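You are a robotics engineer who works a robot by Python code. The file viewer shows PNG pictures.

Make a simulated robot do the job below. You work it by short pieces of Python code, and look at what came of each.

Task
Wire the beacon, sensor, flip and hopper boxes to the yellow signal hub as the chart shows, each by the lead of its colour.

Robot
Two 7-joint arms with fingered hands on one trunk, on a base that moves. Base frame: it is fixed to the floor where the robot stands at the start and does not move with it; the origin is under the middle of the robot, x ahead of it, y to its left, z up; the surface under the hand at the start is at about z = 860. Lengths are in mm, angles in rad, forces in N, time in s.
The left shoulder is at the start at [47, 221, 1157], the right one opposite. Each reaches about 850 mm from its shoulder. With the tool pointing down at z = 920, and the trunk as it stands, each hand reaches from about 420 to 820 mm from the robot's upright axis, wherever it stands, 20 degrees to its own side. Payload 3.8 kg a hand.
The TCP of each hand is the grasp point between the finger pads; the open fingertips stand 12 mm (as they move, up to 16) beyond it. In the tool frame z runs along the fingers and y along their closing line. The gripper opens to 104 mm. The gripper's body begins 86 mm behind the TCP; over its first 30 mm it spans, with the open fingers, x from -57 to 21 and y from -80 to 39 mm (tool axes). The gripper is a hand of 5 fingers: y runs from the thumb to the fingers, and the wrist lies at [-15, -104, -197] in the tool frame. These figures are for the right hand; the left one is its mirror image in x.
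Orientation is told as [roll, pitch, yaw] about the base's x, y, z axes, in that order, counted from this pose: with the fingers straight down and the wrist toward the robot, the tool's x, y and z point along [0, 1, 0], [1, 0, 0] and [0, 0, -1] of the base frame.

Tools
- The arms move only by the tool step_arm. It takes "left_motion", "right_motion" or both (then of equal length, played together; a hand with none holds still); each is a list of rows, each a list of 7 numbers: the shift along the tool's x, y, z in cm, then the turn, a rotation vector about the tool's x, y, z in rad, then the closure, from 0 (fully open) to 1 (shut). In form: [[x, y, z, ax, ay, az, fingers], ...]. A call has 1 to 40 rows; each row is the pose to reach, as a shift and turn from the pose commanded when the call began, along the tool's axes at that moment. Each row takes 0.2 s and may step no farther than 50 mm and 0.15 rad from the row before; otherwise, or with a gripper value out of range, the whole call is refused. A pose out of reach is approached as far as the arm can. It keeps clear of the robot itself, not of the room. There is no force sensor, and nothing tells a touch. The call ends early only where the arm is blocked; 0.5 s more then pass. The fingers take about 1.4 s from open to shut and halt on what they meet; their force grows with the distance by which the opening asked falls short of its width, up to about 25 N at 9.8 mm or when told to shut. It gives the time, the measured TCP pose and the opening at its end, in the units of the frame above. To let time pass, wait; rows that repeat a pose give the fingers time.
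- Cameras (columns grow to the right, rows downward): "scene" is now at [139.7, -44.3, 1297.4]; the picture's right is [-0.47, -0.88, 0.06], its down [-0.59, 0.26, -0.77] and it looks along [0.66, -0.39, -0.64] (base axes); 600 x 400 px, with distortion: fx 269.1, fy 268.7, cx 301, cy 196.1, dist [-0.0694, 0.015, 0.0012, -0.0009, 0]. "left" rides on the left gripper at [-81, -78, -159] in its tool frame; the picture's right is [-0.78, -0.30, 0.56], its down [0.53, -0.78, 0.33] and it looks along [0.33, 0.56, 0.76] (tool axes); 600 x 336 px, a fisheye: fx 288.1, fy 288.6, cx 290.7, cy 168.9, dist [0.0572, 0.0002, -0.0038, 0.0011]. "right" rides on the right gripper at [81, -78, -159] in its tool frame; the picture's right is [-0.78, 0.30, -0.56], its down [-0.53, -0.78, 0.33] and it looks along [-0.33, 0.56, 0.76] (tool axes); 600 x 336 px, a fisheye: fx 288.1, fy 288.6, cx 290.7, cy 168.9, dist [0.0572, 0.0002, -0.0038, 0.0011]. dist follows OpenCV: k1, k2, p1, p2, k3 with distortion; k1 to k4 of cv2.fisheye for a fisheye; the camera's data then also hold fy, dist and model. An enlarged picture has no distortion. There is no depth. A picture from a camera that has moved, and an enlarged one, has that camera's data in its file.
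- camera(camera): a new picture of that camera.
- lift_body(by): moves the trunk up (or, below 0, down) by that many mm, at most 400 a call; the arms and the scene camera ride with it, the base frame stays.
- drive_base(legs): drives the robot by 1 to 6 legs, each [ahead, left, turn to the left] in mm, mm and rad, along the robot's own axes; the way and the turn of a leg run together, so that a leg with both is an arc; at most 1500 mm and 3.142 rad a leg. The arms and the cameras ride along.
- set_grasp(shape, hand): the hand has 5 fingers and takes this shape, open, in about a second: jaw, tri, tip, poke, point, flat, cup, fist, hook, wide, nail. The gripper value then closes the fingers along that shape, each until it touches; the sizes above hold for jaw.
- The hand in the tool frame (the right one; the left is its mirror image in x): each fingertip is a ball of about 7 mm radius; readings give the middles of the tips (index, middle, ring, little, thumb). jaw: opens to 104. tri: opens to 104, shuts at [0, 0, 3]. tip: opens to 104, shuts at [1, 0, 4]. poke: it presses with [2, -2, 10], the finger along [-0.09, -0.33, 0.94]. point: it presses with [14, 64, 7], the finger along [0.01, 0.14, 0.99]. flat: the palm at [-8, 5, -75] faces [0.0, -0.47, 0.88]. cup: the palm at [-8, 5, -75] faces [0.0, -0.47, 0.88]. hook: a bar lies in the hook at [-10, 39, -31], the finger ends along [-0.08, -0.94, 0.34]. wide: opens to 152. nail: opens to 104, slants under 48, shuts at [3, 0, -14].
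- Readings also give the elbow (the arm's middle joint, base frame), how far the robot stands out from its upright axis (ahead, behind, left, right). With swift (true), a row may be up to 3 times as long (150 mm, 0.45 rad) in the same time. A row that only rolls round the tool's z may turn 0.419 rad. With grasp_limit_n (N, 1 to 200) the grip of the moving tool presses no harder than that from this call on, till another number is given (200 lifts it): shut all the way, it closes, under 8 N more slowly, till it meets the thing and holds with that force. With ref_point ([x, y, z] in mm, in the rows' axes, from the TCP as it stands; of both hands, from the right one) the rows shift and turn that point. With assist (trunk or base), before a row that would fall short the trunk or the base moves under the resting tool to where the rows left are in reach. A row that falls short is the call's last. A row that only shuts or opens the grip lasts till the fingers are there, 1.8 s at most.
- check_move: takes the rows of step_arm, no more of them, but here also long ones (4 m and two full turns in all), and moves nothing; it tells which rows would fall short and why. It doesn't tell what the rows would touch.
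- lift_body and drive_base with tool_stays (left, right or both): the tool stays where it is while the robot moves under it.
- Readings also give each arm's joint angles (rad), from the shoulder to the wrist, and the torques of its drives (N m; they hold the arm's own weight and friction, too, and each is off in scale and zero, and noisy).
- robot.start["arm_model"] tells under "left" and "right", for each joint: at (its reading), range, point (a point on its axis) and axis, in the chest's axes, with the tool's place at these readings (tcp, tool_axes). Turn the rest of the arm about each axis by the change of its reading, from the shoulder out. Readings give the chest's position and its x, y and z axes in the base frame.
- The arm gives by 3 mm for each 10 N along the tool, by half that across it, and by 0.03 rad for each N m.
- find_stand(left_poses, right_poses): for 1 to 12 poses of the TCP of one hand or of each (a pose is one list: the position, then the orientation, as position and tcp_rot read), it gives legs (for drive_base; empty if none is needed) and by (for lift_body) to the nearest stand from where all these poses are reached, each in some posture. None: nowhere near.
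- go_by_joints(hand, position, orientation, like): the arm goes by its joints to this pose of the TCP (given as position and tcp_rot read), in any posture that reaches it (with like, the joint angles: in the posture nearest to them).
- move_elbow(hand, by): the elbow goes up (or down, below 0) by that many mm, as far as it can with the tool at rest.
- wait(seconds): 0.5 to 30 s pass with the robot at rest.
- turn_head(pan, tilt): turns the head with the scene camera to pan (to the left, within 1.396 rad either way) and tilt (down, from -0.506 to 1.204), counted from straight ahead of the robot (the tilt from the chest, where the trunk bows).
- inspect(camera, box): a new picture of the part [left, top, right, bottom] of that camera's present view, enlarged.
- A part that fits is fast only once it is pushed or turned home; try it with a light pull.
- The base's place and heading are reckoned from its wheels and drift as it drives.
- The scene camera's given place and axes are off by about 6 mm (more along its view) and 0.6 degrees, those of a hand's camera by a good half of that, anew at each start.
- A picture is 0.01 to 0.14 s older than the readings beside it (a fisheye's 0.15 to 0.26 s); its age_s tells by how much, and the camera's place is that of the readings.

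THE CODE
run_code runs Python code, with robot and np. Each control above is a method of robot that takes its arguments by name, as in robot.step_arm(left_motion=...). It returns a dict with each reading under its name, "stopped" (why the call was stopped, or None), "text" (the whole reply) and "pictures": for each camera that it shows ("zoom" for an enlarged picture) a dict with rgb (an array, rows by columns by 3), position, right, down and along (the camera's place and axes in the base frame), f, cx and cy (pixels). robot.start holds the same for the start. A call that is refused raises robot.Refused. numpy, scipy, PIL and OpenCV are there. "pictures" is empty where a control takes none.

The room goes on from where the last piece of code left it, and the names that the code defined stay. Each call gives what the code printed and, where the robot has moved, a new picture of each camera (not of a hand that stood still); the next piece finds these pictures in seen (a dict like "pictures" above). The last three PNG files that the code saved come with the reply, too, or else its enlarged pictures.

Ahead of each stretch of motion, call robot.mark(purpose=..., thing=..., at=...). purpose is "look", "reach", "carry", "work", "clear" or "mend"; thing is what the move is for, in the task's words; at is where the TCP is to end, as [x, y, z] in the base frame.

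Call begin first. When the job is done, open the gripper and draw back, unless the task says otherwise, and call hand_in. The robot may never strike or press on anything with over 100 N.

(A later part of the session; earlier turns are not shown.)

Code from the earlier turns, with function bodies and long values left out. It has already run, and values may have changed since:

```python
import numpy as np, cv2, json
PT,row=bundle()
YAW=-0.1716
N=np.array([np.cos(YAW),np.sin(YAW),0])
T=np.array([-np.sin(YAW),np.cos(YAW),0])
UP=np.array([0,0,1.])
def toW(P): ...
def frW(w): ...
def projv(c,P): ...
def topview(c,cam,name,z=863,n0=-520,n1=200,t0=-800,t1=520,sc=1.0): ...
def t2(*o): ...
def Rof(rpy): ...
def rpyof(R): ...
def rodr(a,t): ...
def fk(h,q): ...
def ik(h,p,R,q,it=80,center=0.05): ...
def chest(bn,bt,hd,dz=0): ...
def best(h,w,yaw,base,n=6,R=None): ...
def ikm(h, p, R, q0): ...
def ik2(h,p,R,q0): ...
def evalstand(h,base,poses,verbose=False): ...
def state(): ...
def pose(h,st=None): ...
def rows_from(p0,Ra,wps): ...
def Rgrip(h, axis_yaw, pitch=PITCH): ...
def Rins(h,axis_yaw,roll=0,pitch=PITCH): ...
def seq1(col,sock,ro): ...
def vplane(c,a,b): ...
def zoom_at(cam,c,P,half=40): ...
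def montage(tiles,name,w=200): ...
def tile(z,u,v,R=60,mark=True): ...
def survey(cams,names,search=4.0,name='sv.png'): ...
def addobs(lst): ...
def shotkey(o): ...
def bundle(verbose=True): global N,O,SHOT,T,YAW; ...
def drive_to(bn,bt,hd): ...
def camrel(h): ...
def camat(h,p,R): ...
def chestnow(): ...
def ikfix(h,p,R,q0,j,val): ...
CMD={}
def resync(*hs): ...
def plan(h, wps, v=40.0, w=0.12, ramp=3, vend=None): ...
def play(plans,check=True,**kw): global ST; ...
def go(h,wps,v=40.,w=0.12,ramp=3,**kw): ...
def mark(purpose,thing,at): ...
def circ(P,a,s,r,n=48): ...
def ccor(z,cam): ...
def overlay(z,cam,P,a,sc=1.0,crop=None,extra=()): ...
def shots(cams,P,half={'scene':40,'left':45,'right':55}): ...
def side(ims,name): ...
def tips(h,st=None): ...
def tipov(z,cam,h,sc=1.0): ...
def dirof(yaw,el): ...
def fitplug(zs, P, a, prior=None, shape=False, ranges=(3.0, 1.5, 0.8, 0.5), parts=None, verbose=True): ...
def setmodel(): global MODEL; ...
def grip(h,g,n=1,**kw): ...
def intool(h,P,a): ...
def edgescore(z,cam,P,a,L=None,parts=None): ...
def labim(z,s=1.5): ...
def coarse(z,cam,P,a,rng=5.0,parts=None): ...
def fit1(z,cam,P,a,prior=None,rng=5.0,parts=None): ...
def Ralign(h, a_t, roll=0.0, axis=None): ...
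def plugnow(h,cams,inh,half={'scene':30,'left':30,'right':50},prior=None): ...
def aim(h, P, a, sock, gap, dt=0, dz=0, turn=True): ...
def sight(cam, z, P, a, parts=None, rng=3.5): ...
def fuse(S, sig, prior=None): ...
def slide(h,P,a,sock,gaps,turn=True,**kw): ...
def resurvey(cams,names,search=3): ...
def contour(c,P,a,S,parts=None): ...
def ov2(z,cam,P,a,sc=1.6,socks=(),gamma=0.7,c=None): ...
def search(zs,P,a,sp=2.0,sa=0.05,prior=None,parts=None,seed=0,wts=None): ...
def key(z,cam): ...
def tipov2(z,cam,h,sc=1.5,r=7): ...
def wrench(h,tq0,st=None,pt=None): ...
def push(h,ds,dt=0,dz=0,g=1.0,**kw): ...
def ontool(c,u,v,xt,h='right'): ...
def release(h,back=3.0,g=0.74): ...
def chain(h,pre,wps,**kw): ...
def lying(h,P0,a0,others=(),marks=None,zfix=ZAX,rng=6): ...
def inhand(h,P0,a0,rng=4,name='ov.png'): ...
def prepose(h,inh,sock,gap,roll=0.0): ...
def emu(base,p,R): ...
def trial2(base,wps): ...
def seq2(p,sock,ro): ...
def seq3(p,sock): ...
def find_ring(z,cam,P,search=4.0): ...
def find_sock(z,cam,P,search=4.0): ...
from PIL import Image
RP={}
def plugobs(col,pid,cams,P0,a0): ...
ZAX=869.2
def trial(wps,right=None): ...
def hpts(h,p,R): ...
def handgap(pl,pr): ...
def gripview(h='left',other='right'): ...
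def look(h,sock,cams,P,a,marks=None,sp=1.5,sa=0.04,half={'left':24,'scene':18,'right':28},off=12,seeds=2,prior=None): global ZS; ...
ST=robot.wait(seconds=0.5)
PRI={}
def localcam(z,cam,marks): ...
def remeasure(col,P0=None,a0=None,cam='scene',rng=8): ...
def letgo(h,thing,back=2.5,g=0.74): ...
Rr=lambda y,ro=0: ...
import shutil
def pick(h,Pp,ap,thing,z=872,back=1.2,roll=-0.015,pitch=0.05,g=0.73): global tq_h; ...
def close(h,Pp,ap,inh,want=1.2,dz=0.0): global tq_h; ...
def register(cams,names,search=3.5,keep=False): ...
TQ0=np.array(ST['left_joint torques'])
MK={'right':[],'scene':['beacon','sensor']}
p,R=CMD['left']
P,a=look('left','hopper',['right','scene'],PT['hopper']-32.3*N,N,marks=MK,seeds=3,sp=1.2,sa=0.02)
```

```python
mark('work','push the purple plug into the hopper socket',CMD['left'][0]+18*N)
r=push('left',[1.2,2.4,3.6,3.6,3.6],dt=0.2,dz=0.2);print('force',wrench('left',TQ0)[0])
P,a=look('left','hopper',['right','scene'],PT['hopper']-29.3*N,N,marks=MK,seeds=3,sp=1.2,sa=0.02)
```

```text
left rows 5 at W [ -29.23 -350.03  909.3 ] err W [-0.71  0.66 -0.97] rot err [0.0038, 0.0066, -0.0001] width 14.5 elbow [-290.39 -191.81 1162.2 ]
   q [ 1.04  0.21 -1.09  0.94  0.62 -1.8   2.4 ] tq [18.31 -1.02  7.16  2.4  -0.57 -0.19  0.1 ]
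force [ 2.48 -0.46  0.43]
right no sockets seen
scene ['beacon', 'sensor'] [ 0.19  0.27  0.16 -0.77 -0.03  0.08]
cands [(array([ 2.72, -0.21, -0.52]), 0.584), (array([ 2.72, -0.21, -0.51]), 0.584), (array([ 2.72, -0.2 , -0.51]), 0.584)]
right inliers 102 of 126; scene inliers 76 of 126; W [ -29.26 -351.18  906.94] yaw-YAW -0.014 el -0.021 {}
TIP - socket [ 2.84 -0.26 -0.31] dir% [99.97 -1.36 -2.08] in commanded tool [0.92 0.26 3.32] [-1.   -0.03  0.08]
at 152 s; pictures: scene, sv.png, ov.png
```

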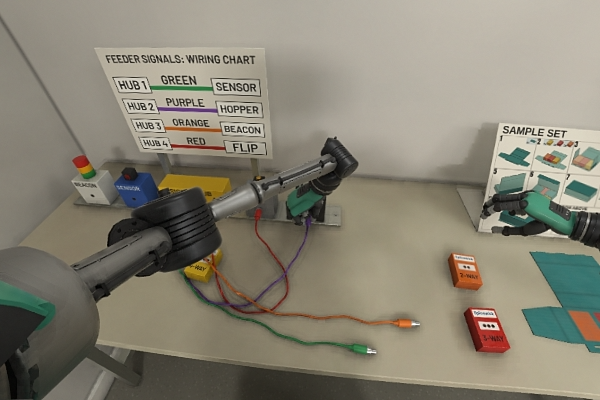

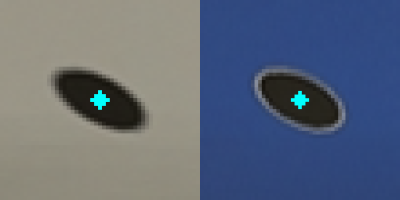

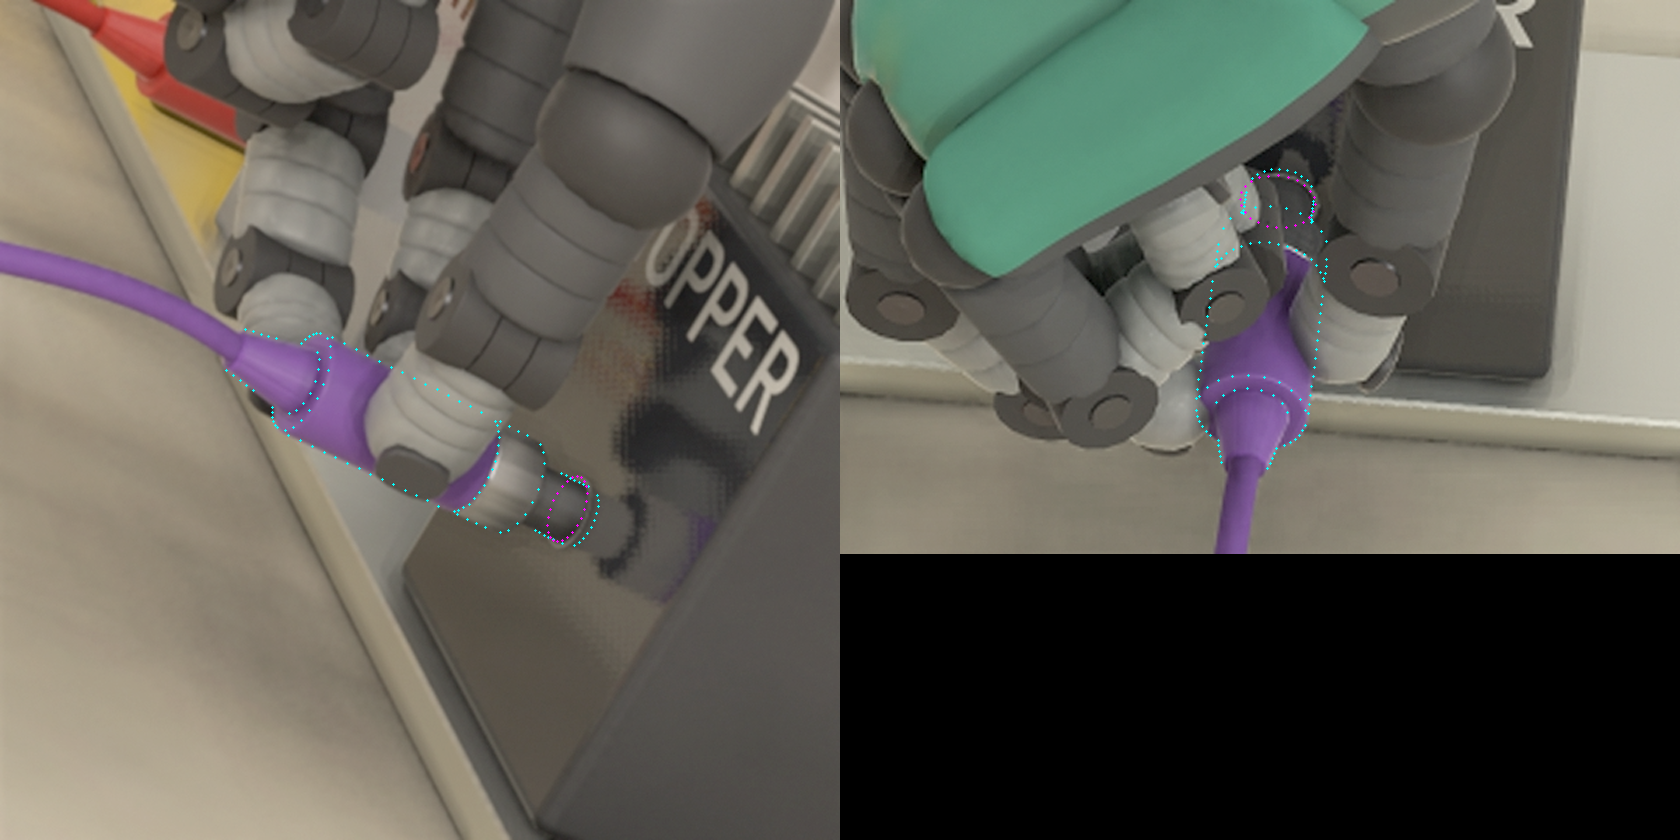

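```python
r=push('left',[2,4.5,7,9.5,12,14,15.8,15.8,15.8],dt=-0.2,dz=0.0);print('force',wrench('left',TQ0)[0],ST['left_fingertips'])
MK={'right':[],'scene':['beacon']}
P,a=look('left','hopper',['right','scene'],PT['hopper']-21.5*N,N,marks=MK,seeds=3,sp=2,sa=0.025)
```

```text
left rows 9 at W [ -17.81 -351.54  910.7 ] err W [-5.1  -0.65  0.43] rot err [0.0057, 0.0115, -0.0022] width 14.6 elbow [-291.05 -203.48 1172.5 ]
   q [ 1.07  0.16 -1.09  0.82  0.61 -1.76  2.35] tq [21.27 -0.27  7.11  2.01 -1.62  1.11  0.36]
force [10.06 -0.7  -0.56] [[-8.1, 12.9, 2.9], [8.9, 12.9, 3.2], [25.8, -3.9, -65.8], [36.5, -5.5, -70.4], [1.6, -11.3, 2.4]]
right no sockets seen
scene ['beacon'] [ 0.19  0.3   0.19 -0.83  0.05  0.16]
cands [(array([11.07,  0.33,  1.29]), 0.536), (array([11.04,  0.18,  0.54]), 0.54), (array([11.06,  0.17,  0.54]), 0.54)]
right inliers 86 of 126; scene inliers 83 of 126; W [ -21.08 -351.57  907.55] yaw-YAW 0.011 el -0.015 {}
TIP - socket [11.03  0.12  0.49] dir% [99.98  1.05 -1.5 ] in commanded tool [8.5  0.08 2.35] [-1.   -0.01  0.07]
at 154 s; pictures: scene, left, sv.png, ov.png
```

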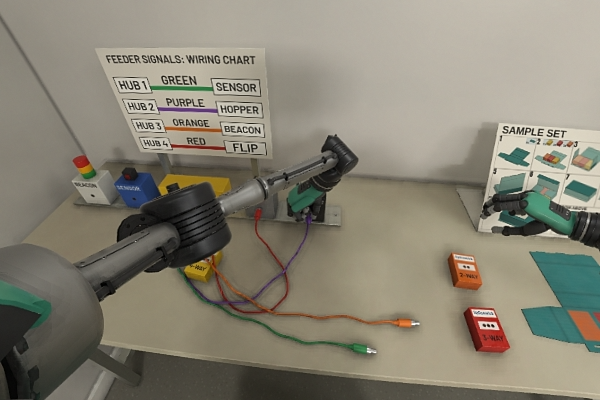

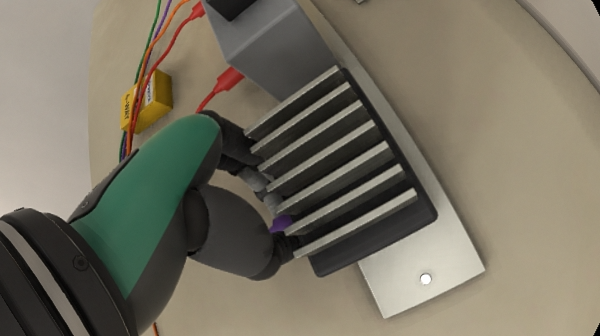

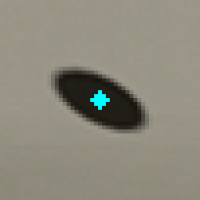

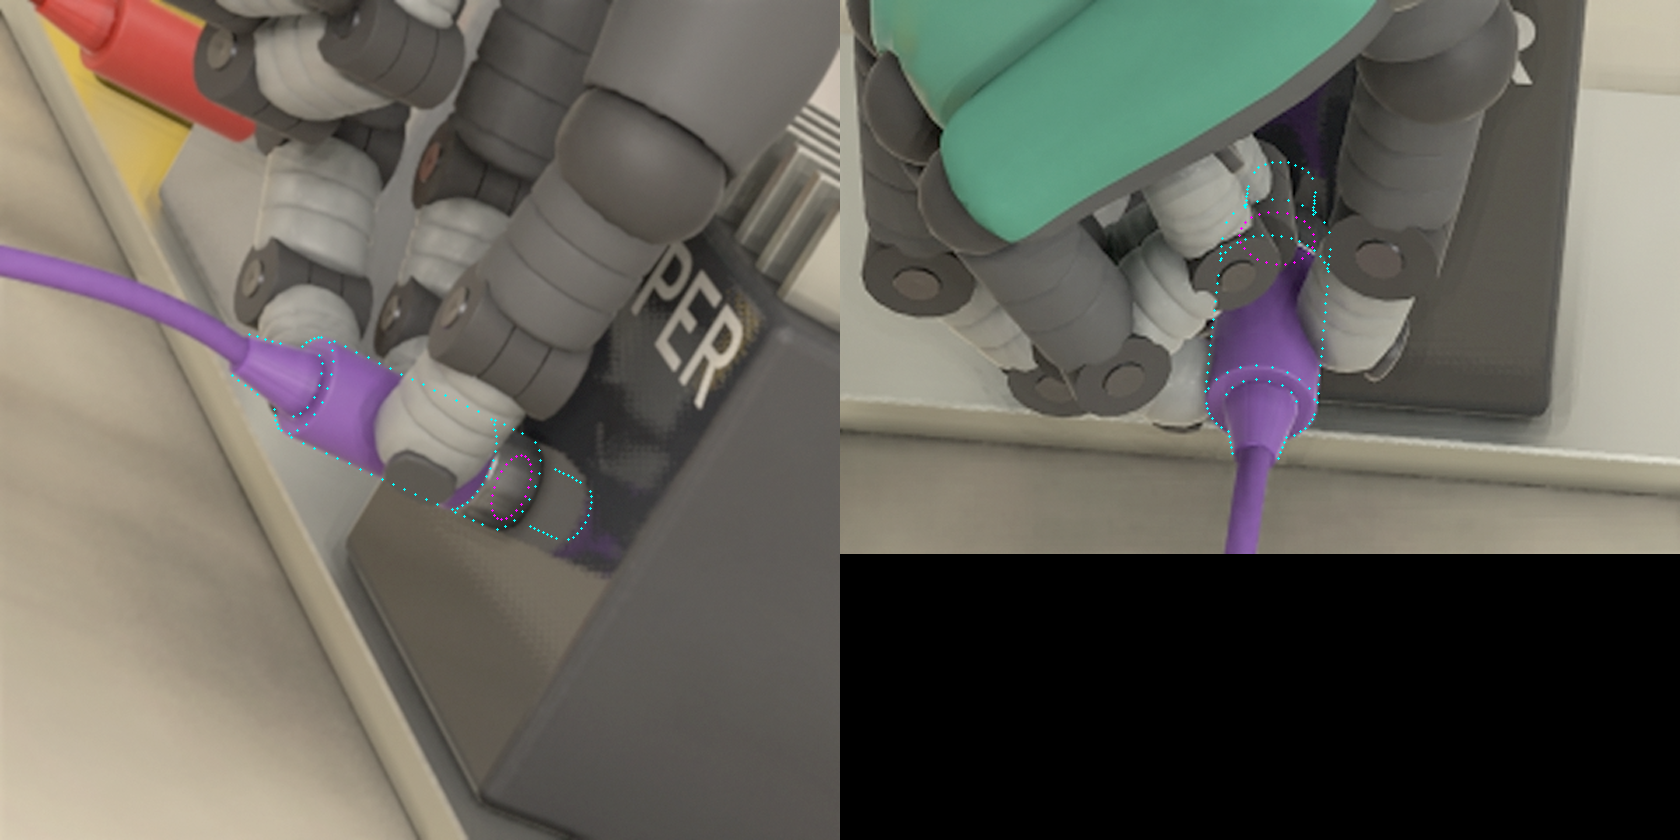

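```python
mark('work','press home and pull lightly on the purple plug',CMD['left'][0]-10*N)
r=push('left',[1.5,2.3,2.3,-2,-6.5,-10,-10,-10],dz=-0.4);print('force',wrench('left',TQ0)[0],ST['left_fingertips'])
P,a=look('left','hopper',['right','scene'],PT['hopper']-21.0*N,N,marks=MK,seeds=3,sp=1.2,sa=0.02)
```

```text
left rows 8 at W [ -21.51 -350.65  909.9 ] err W [1.2  0.24 0.03] rot err [0.005, -0.0002, 0.0024] width 14.6 elbow [-285.23 -191.74 1165.3 ]
   q [ 1.07  0.2  -1.12  0.9   0.65 -1.78  2.4 ] tq [16.84 -1.49  6.64  1.67  0.18 -1.46 -0.08]
force [-3.76  1.36  0.98] [[-8.5, 11.6, 2.6], [8.9, 12.9, 3.2], [25.8, -3.9, -65.8], [36.5, -5.5, -70.4], [-3.9, -12.1, 1.8]]
right no sockets seen
scene ['beacon'] [ 0.18  0.35  0.18 -0.94  0.03  0.08]
cands [(array([ 9.4 , -1.59,  1.84]), 0.498), (array([ 9.54, -0.37,  2.13]), 0.511), (array([ 9.55, -0.15,  2.2 ]), 0.511)]
right inliers 82 of 126; scene inliers 68 of 126; W [ -22.56 -352.03  908.87] yaw-YAW 0.019 el -0.004 {}
TIP - socket [ 9.54 -0.07  2.14] dir% [99.98  1.87 -0.45] in commanded tool [-0.07 -0.9   1.24] [-1.    0.    0.05]
at 156 s; pictures: scene, left, sv.png, ov.png
```

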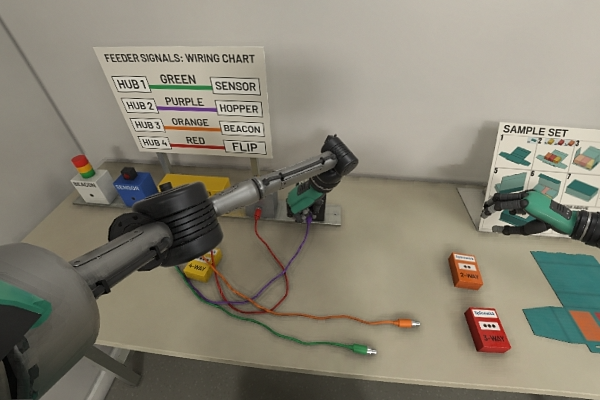

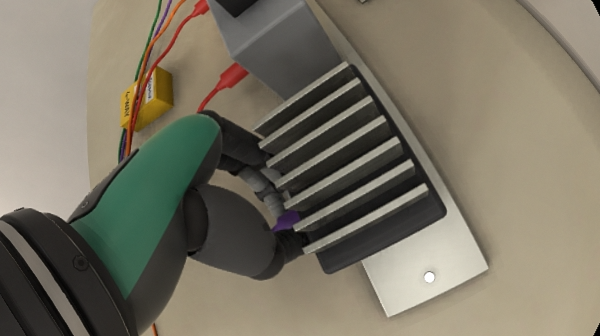

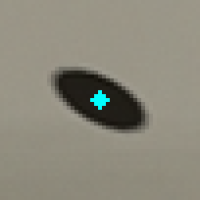

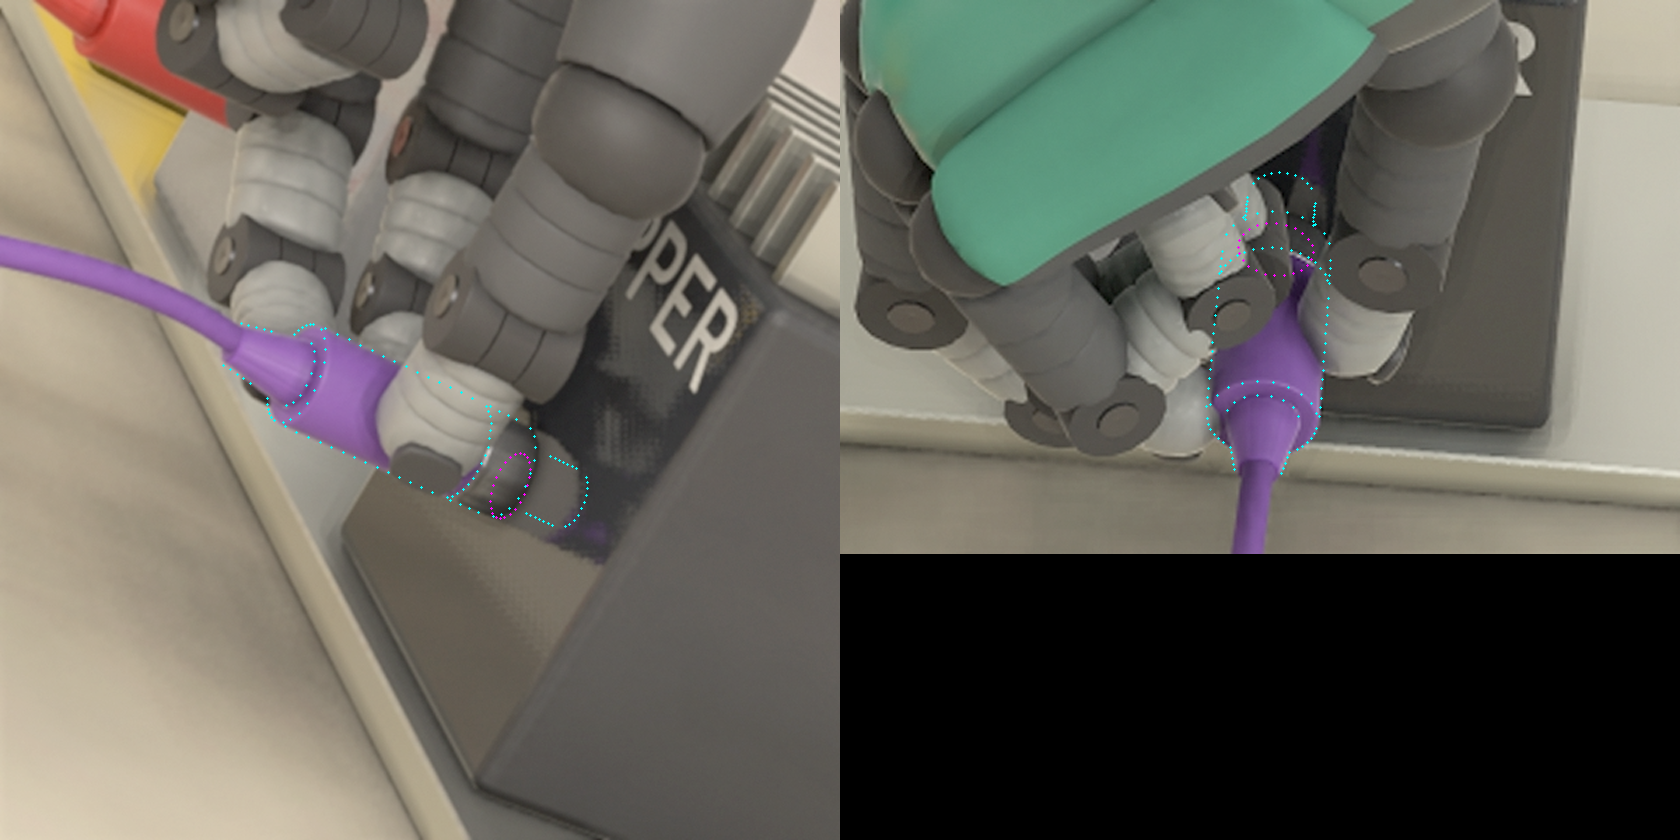

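```python
side([remeasure('green'),remeasure('orange')],'ov.png')
g=toW(RP['green'][0]);yg=np.arctan2(RP['green'][1]@T,RP['green'][1]@N);print(g,yg)
print(trial([([-30,-351,960],0,0.2),([-150,-400,985],-0.6,0.1),([g[0],g[1],925],yg,0),([g[0],g[1],870],yg,0),([-300,-465,940],-1.6,0),([-230,-400,1020],-1.35,0),([-150,-150,1070],-1.0,0),([-150,110,1060],-0.45,0),([-85,168,915],0,0),([-10,168,909],0,0),([-30,168,960],0,0)],right=CMD['right']))
```

```text
scene inliers 108 of 126; W [-324.12 -477.88  869.12] yaw-YAW -1.666 el -0.007 {}
scene inliers 107 of 126; W [-265.06 -573.6   869.12] yaw-YAW -1.519 el -0.010 {}
[-324.12 -477.88  869.12] -1.6658728300619179
every row is in reach
left fingertips at the last pose, as now bent (base frame): [[727.0, -120.0, 957.0], [710.0, -116.0, 957.0], [687.0, -129.0, 1025.0], [676.0, -128.0, 1029.0], [719.0, -143.0, 958.0]]
right fingertips at the last pose, as now bent (base frame): [[524.0, -1026.0, 1011.0], [537.0, -1039.0, 1011.0], [506.0, -1092.0, 1040.0], [511.0, -1104.0, 1044.0], [506.0, -1057.0, 985.0]]
at 156 s; pictures: scene, ov.png
```

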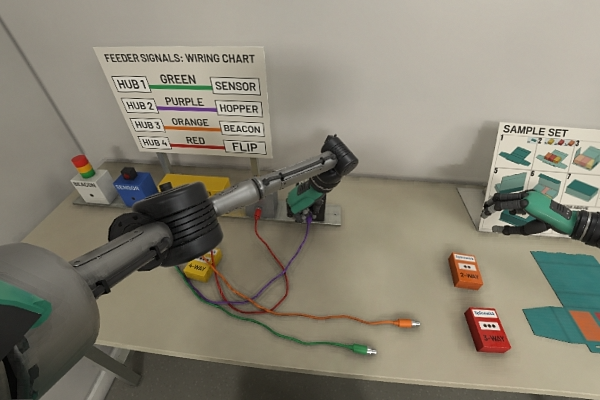

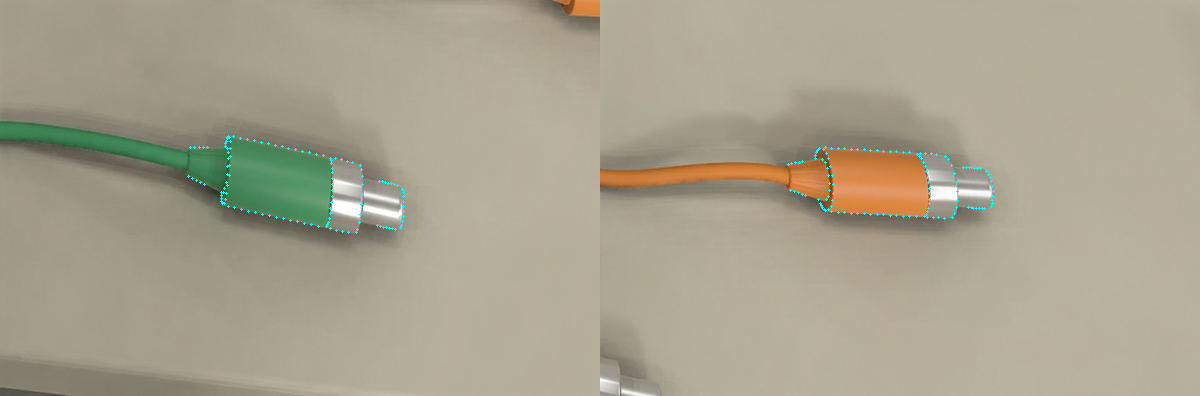

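```python
r=letgo('left','purple plug in the hopper box',back=2.2,g=0.72)
P0,a0=RP['green'];P0=P0-1.5*N;Rg=Rgrip('left',np.arctan2(a0[1],a0[0]),0.05);hov=P0-1.2*a0;hov[2]=922
mark('reach','free plug of the green lead',hov)
pl=plan('left',[(frW([-85,-365,975]),Rr(-0.2,0.17),0.72),(hov+40*UP+10*T+25*N,Rg,0.72),(hov,Rg,0.72)],v=42)
r=play({'left':pl+pl[-1:]})
```

```text
left rows 6 at W [ -30.97 -349.31  955.6 ] err W [-0.25  1.58  0.73] rot err [0.003, -0.0012, 0.0036] width 29.8 elbow [-283.13 -173.64 1175.3 ]
   q [ 1.09  0.27 -1.08  1.07  0.67 -1.91  2.43] tq [17.34 -1.04  7.67  1.79 -0.04 -0.7  -0.02]
left rows 18 at W [-326.42 -477.27  919.6 ] err W [-0.91 -0.58 -2.4 ] rot err [-0.0004, -0.004, 0.0062] width 29.8 elbow [-305.73 -137.91 1141.2 ]
   q [ 1.    0.38 -1.75  2.14  0.26 -1.73  1.9 ] tq [ 9.83 -2.4   8.3   2.51 -0.47 -0.37  0.03]
at 162 s; pictures: scene, left
```

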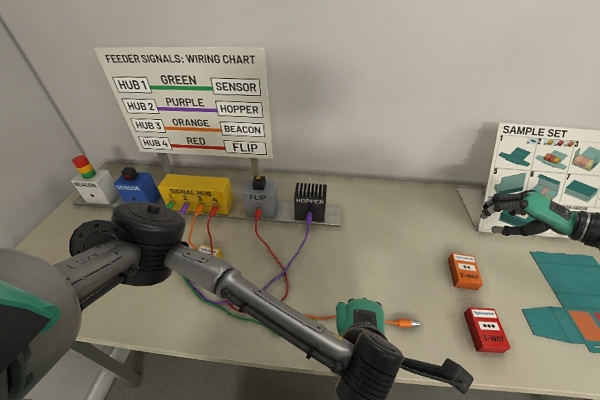

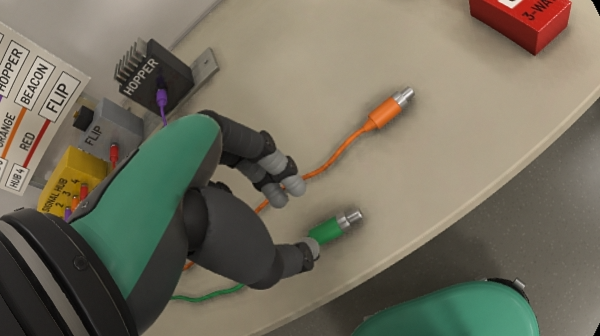

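```python
P0,a0=RP['green']
res=lying('left',P0,a0,zfix=ZAX)
shutil.copy('ov.png','ly.png')
o=survey(['right','scene'],['beacon','sensor'],search=4)
MK={'right':['sensor'],'scene':['beacon','sensor']}
P,a=look('left','hopper',['right','scene'],PT['hopper']-21.0*N,N,marks=MK,seeds=2,sp=1.0,sa=0.02)
z=shots(['right'],PT['sensor']-15*N,{'right':20})['right'];Image.fromarray(z['rgb']).save('z.png')
```

```text
left inliers 83 of 100; W [-323.66 -477.72  866.42] yaw-YAW -1.680 el 0.029 {}
left by commanded pose [-322.96 -477.14  868.81] at table height [-323.12 -477.26  869.2 ] yaw -1.686 el 0.029
right beacon d mm [-0.81 -0.95] r 5.66 rms 0.03 sc 46 px/mm 2.2 
right sensor d mm [-0.46 -0.61] r 5.17 rms 0.06 sc 10 px/mm 2.5 
scene beacon d mm [-0.25 -0.89] r 5.77 rms 0.04 sc 96 px/mm 1.8 
scene sensor d mm [-0.26 -0.93] r 5.27 rms 0.07 sc 31 px/mm 1.9 
right ['sensor'] [-1.   -2.33  0.23 -2.35  0.56 -0.21]
scene ['beacon', 'sensor'] [ 0.2   0.33  0.16 -0.89 -0.04  0.18]
cands [(array([10.43, -0.12,  0.34]), 0.619), (array([10.42, -0.09,  0.31]), 0.619)]
right inliers 95 of 126; scene inliers 94 of 126; W [ -21.63 -351.89  907.26] yaw-YAW 0.019 el -0.012 {}
TIP - socket [10.47  0.08  0.29] dir% [99.97  1.92 -1.22] in commanded tool [153.62 290.66   7.07] [0.11 0.99 0.01]
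at 162 s; pictures: sv.png, ov.png, z.png
```

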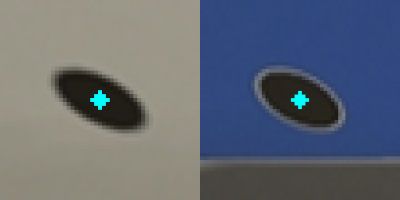

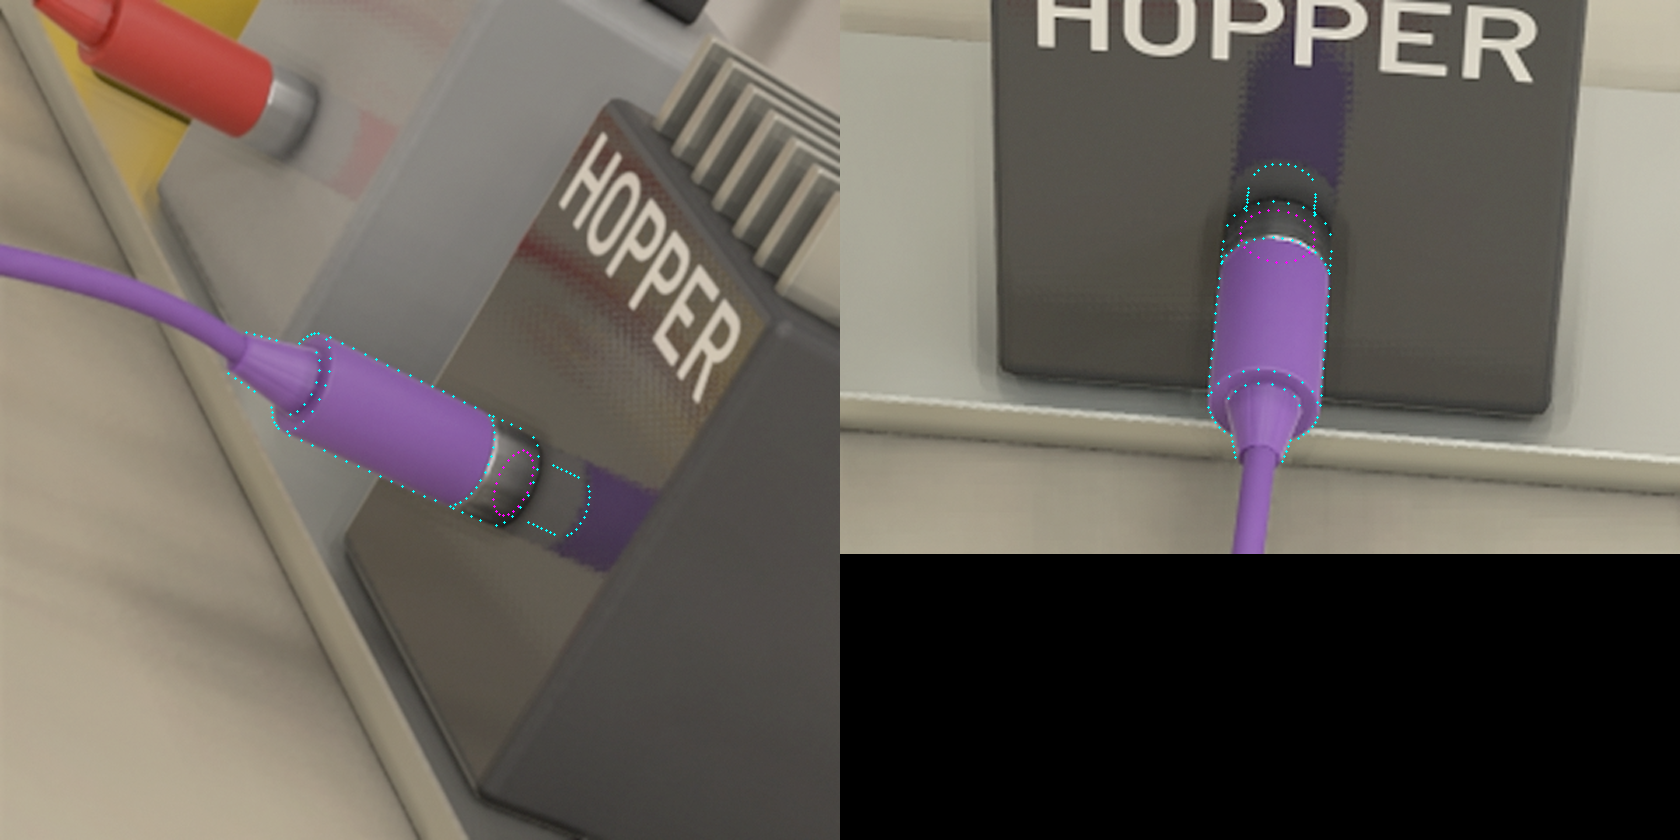

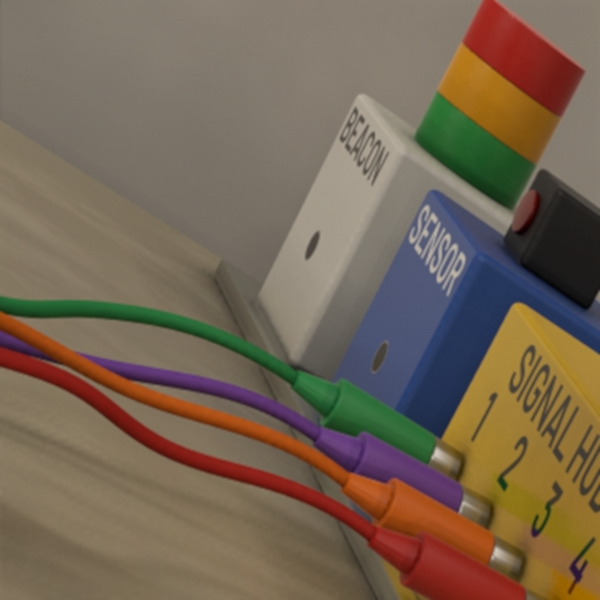

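```python
Pp=frW([-324.0,-477.6,ZAX]);ap=dirof(YAW-1.672,0)
r=pick('left',Pp,ap,'free plug of the green lead',z=871.3,g=0.74)
INH=inhand('left',Pp,ap)
```

```text
left rows 6 at W [-324.85 -474.56  872.4 ] err W [-0.97  1.84  1.1 ] rot err [0.0014, 0.0039, 0.0024] width 28.0 elbow [-316.53 -136.4  1130.4 ]
   q [ 0.95  0.38 -1.83  2.04  0.18 -1.63  1.93] tq [ 8.7  -1.52  7.46  2.21 -0.23 -0.29 -0.04]
force [-0.21  0.03 -2.37] [[-9.5, 21.6, 3.3], [8.4, 21.2, 4.9], [25.1, -7.0, -54.5], [35.4, -8.0, -62.2], [-0.2, -20.8, 3.2]]
left inliers 97 of 100; W [-323.83 -478.14  868.99] yaw-YAW -1.679 el 0.019 {}
own camera: in tool [-3.29  1.33  3.59] [-1.0, -0.009, 0.03]
at 163 s; pictures: scene, left, ov.png
```

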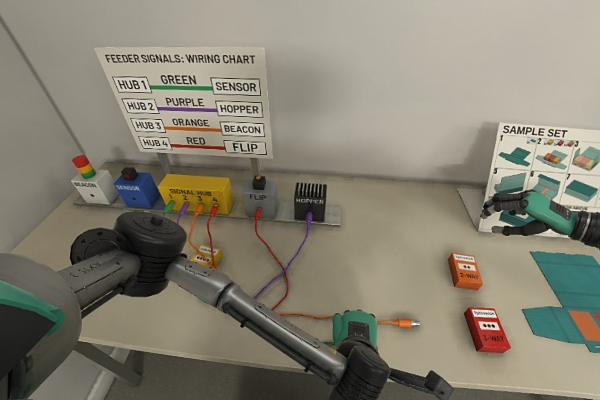

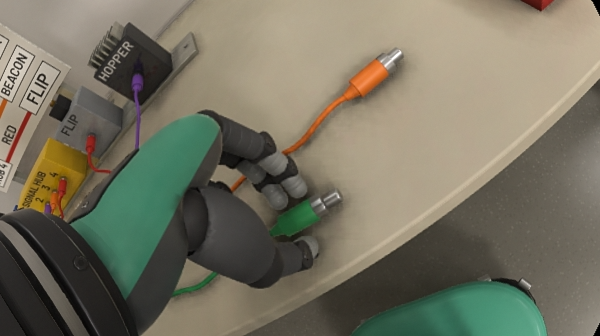

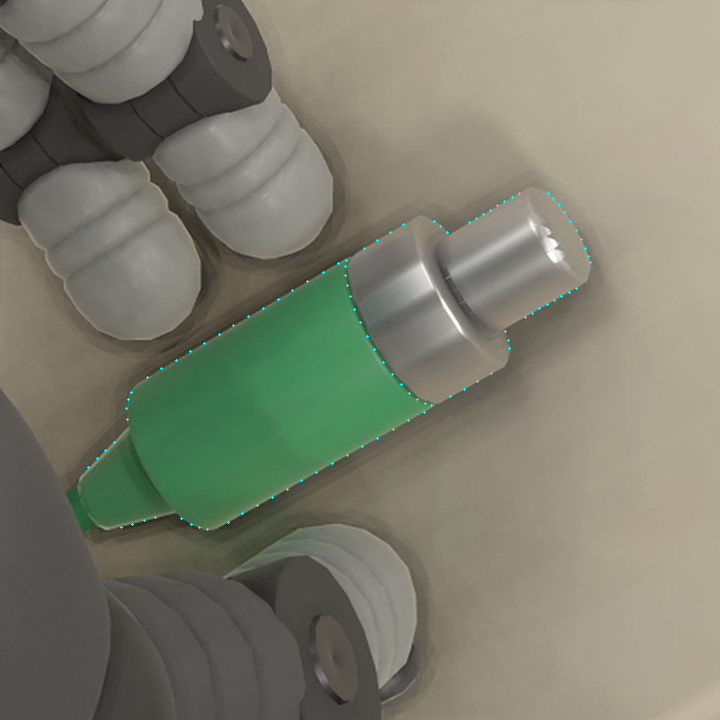

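```python
INH=close('left',Pp,ap,INH,dz=-1.3)
```

```text
left rows 5 at W [-324.94 -477.62  870.5 ] err W [-0.85  0.86  0.5 ] rot err [0.0034, 0.0037, 0.0044] width 16.7 elbow [-315.62 -138.78 1128.2 ]
   q [ 0.95  0.37 -1.83  2.03  0.17 -1.63  1.93] tq [ 8.78 -2.28  7.1   2.74 -0.08 -0.21  0.  ]
165.0 [[-7.9, 14.5, 4.4], [7.5, 14.0, 2.5], [25.1, -6.1, -64.7], [37.0, -5.9, -69.8], [0.7, -10.9, 0.7]] [-1.22  0.04  0.7 ]
left inliers 78 of 100; W [-322.61 -477.59  867.72] yaw-YAW -1.662 el 0.015 {}
own camera: in tool [0.39 2.29 2.79] [-0.999, 0.006, 0.032]
at 165 s; pictures: scene, left, ov.png
```

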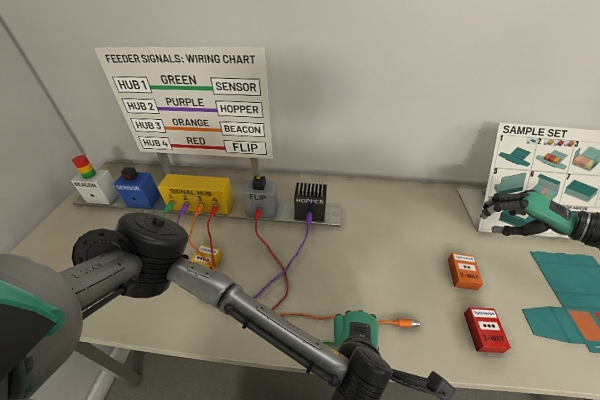

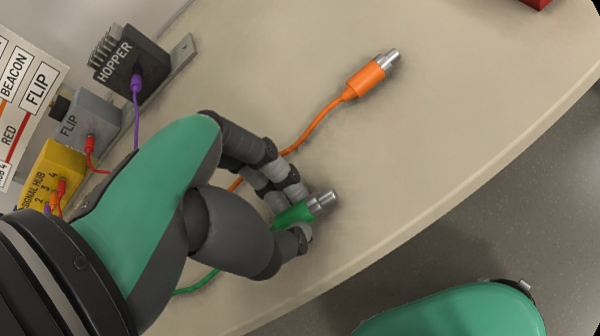

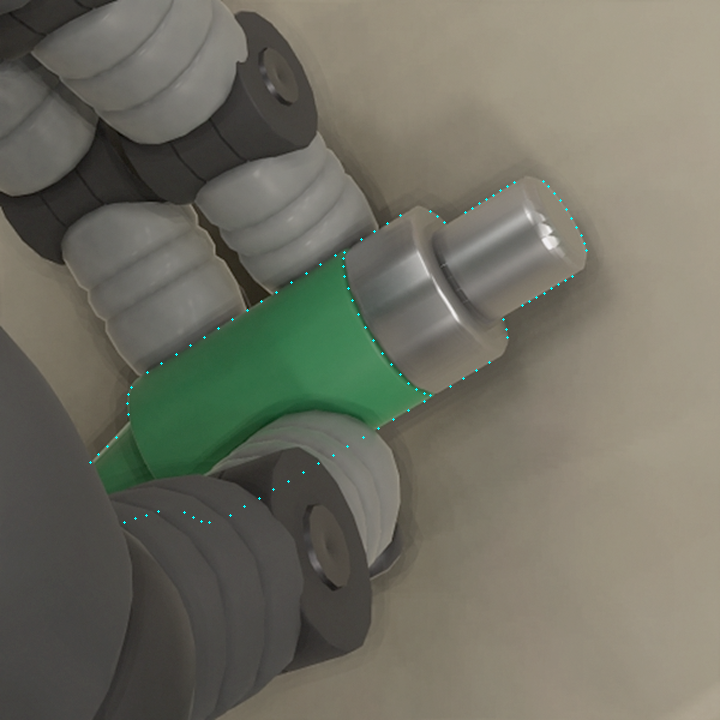

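```python
p,R=CMD['left'];d=np.array([-0.999,0.006,0.043]);inh=(np.array([1.6,2.0,2.5]),d/np.linalg.norm(d))
p1,R1=prepose('left',inh,'sensor',7.5,0.0);print(toW(p1),rpyof(R1))
wps=[(p+45*UP,R,1),(frW([-240,-410,1020]),Rr(-1.35),1),(frW([-150,-150,1075]),Rr(-1.0),1),(frW([-150,110,1060]),Rr(-0.45),1),(frW([-120,168,960]),Rr(-0.1),1),(p1-32*N+5*UP,R1,1),(p1-14*N,R1,1),(p1,R1,1)]
pl=plan('left',wps,v=42);print(len(pl),handgap(pl,[(*CMD['right'],0.72)]).min())
mark('carry','green lead to the sensor box',p1)
r=play({'left':pl+pl[-1:]*2})
TQ0=np.array(ST['left_joint torques']);print(ST['left_fingertips'])
```

```text
[-37.89 165.74 908.96] [-0.04  0.    1.4 ]
24 288.0
left rows 26 at W [-38.69 168.2  909.2 ] err W [-0.8   2.46  0.24] rot err [0.0001, 0.001, 0.0054] width 15.3 elbow [-369.64   44.97 1226.6 ]
   q [ 1.03  1.12 -1.36  0.98  0.85 -1.26  1.86] tq [11.45  7.13  7.59 -1.34 -0.53 -0.35  0.03]
[[-8.6, 14.8, 4.1], [8.6, 14.2, 2.9], [24.9, -4.8, -65.9], [37.2, -4.9, -69.6], [-0.3, -10.6, 2.1]]
at 170 s; pictures: scene, left
```

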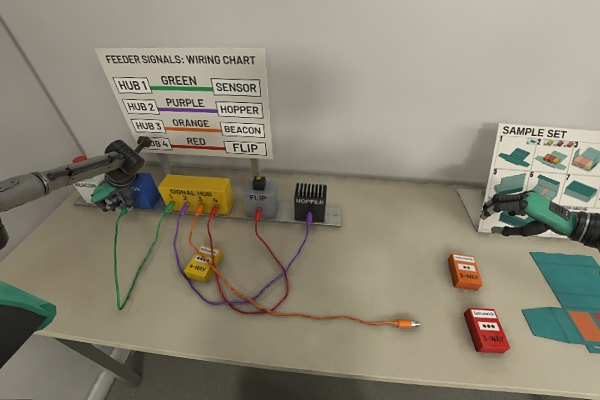

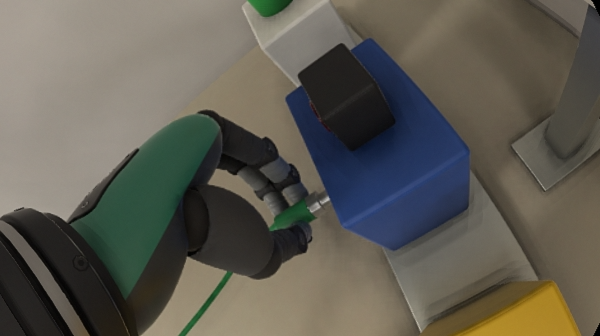

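```python
o=survey(['right','scene'],['beacon','sensor'],search=3)
zr=shots(['right'],PT['sensor']-22*N,{'right':14})['right'];zc=shots(['scene'],PT['sensor']-25*N,{'scene':15})['scene']
side([cv2.resize((255*(z['rgb']/255.)**0.7).astype(np.uint8),None,fx=1.5,fy=1.5,interpolation=cv2.INTER_CUBIC) for z in (zr,zc)],'z.png')
p,R=CMD['left'];INH=inhand('left',p+R@INH[0],R@INH[1])
```

```text
right beacon d mm [-4.19  5.34] r 5.02 rms 0.45 sc 13 px/mm 2.2 BAD
right sensor d mm [-0.48 -0.55] r 5.15 rms 0.11 sc 5 px/mm 2.5 
scene beacon d mm [-1.38 -1.42] r 4.95 rms 0.13 sc 31 px/mm 1.8 BAD
scene sensor d mm [-0.04 -0.69] r 5.06 rms 0.09 sc 5 px/mm 1.9 
left inliers 51 of 100; W [-40.16 172.9  905.44] yaw-YAW 0.038 el 0.006 {}
own camera: in tool [1.63 4.7  3.69] [-0.999, 0.038, 0.036]
at 171 s; pictures: sv.png, z.png, ov.png
```

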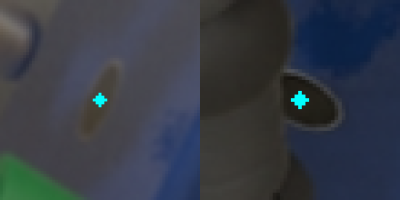

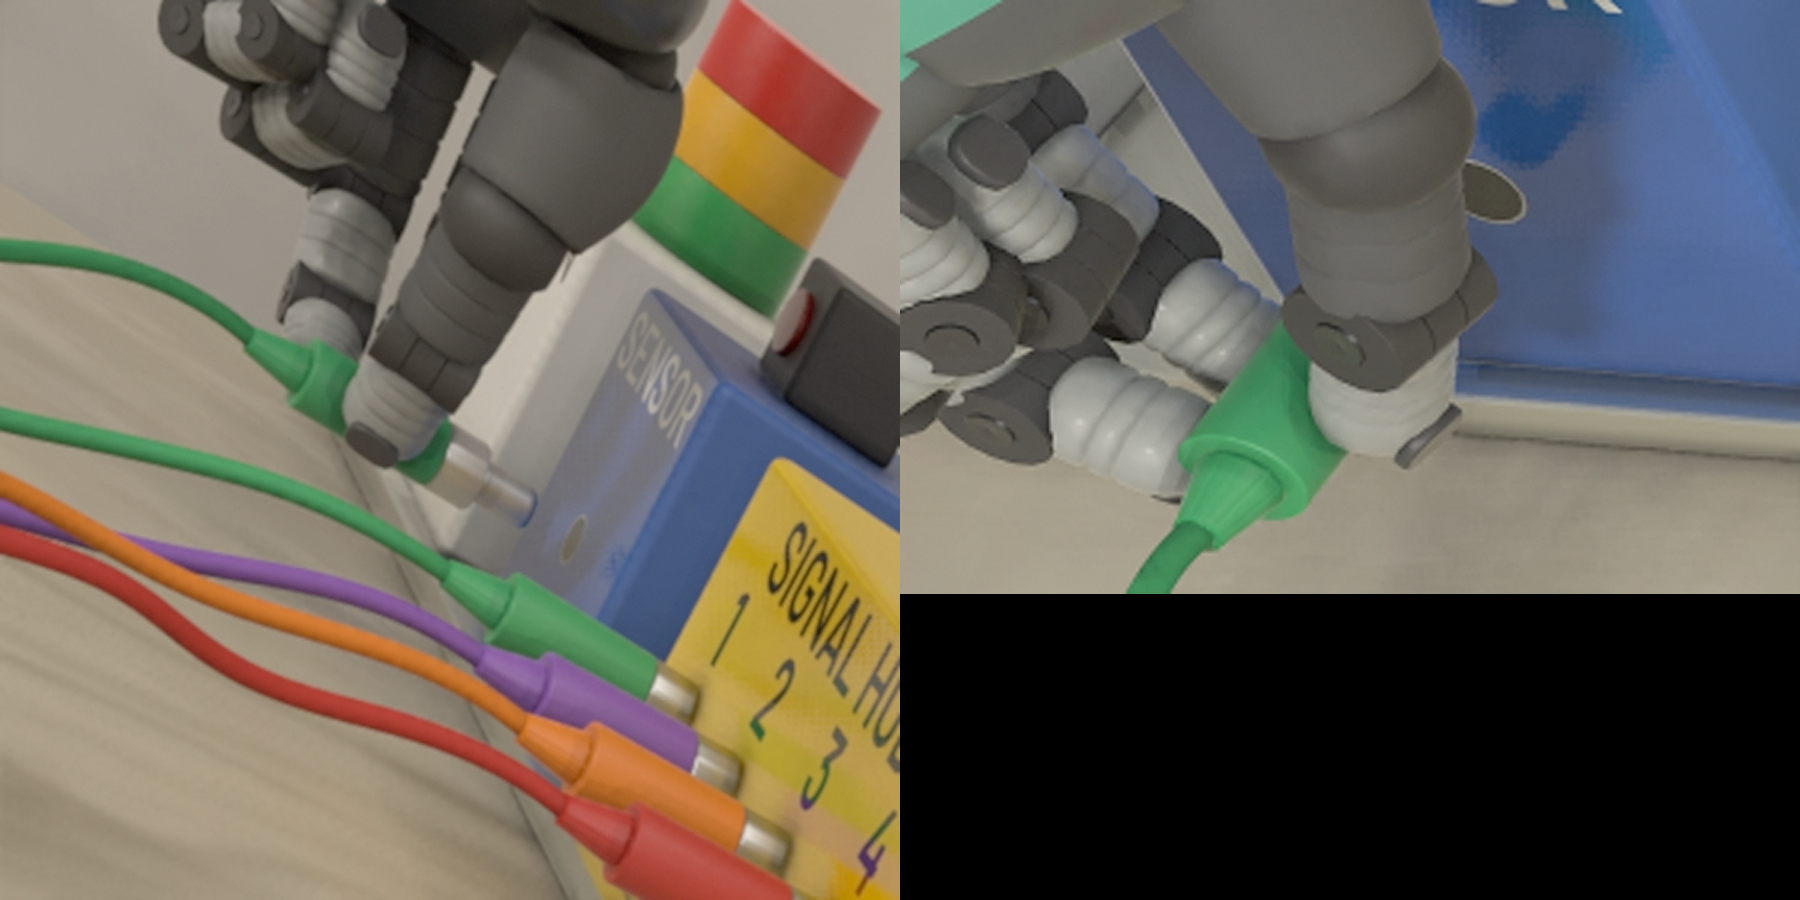

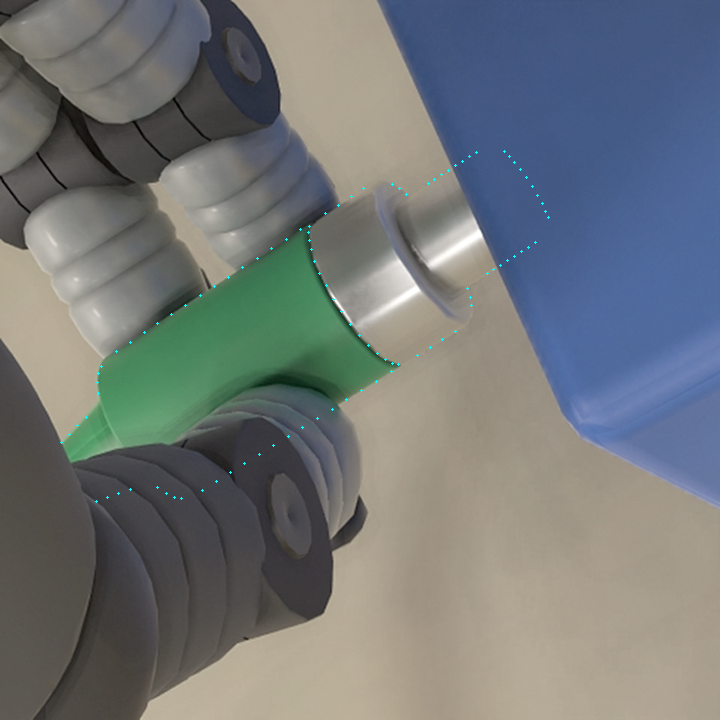

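```python
PRI['right']=np.array([-1.0,-2.33,0.23,-2.35e-3,0.56e-3,-0.21e-3])
MK={'right':['sensor'],'scene':['sensor']}
HF={'left':24,'scene':15,'right':14}
P,a=look('left','sensor',['right','scene'],PT['sensor']-41*N+2*T,dirof(YAW+0.015,0),marks=MK,seeds=4,sp=2,sa=0.025,half=HF,off=10)
```

```text
right ['sensor'] [-0.99 -2.34  0.23 -2.32  0.57 -0.18]
scene ['sensor'] [ 0.12  0.25  0.15 -0.72 -0.15  0.23]
cands [(array([-8.97,  0.28,  0.03]), 0.555), (array([-8.98,  0.28,  0.05]), 0.555), (array([-8.97,  0.28,  0.04]), 0.555), (array([-8.98,  0.28,  0.04]), 0.555)]
right inliers 106 of 126; scene inliers 62 of 126; W [-40.82 168.   906.45] yaw-YAW 0.023 el -0.002 {}
TIP - socket [-8.96  1.    0.01] dir% [99.97  2.33 -0.15] in commanded tool [3.05 2.25 2.38] [-1.    0.03  0.04]
at 171 s; pictures: sv.png, ov.png
```

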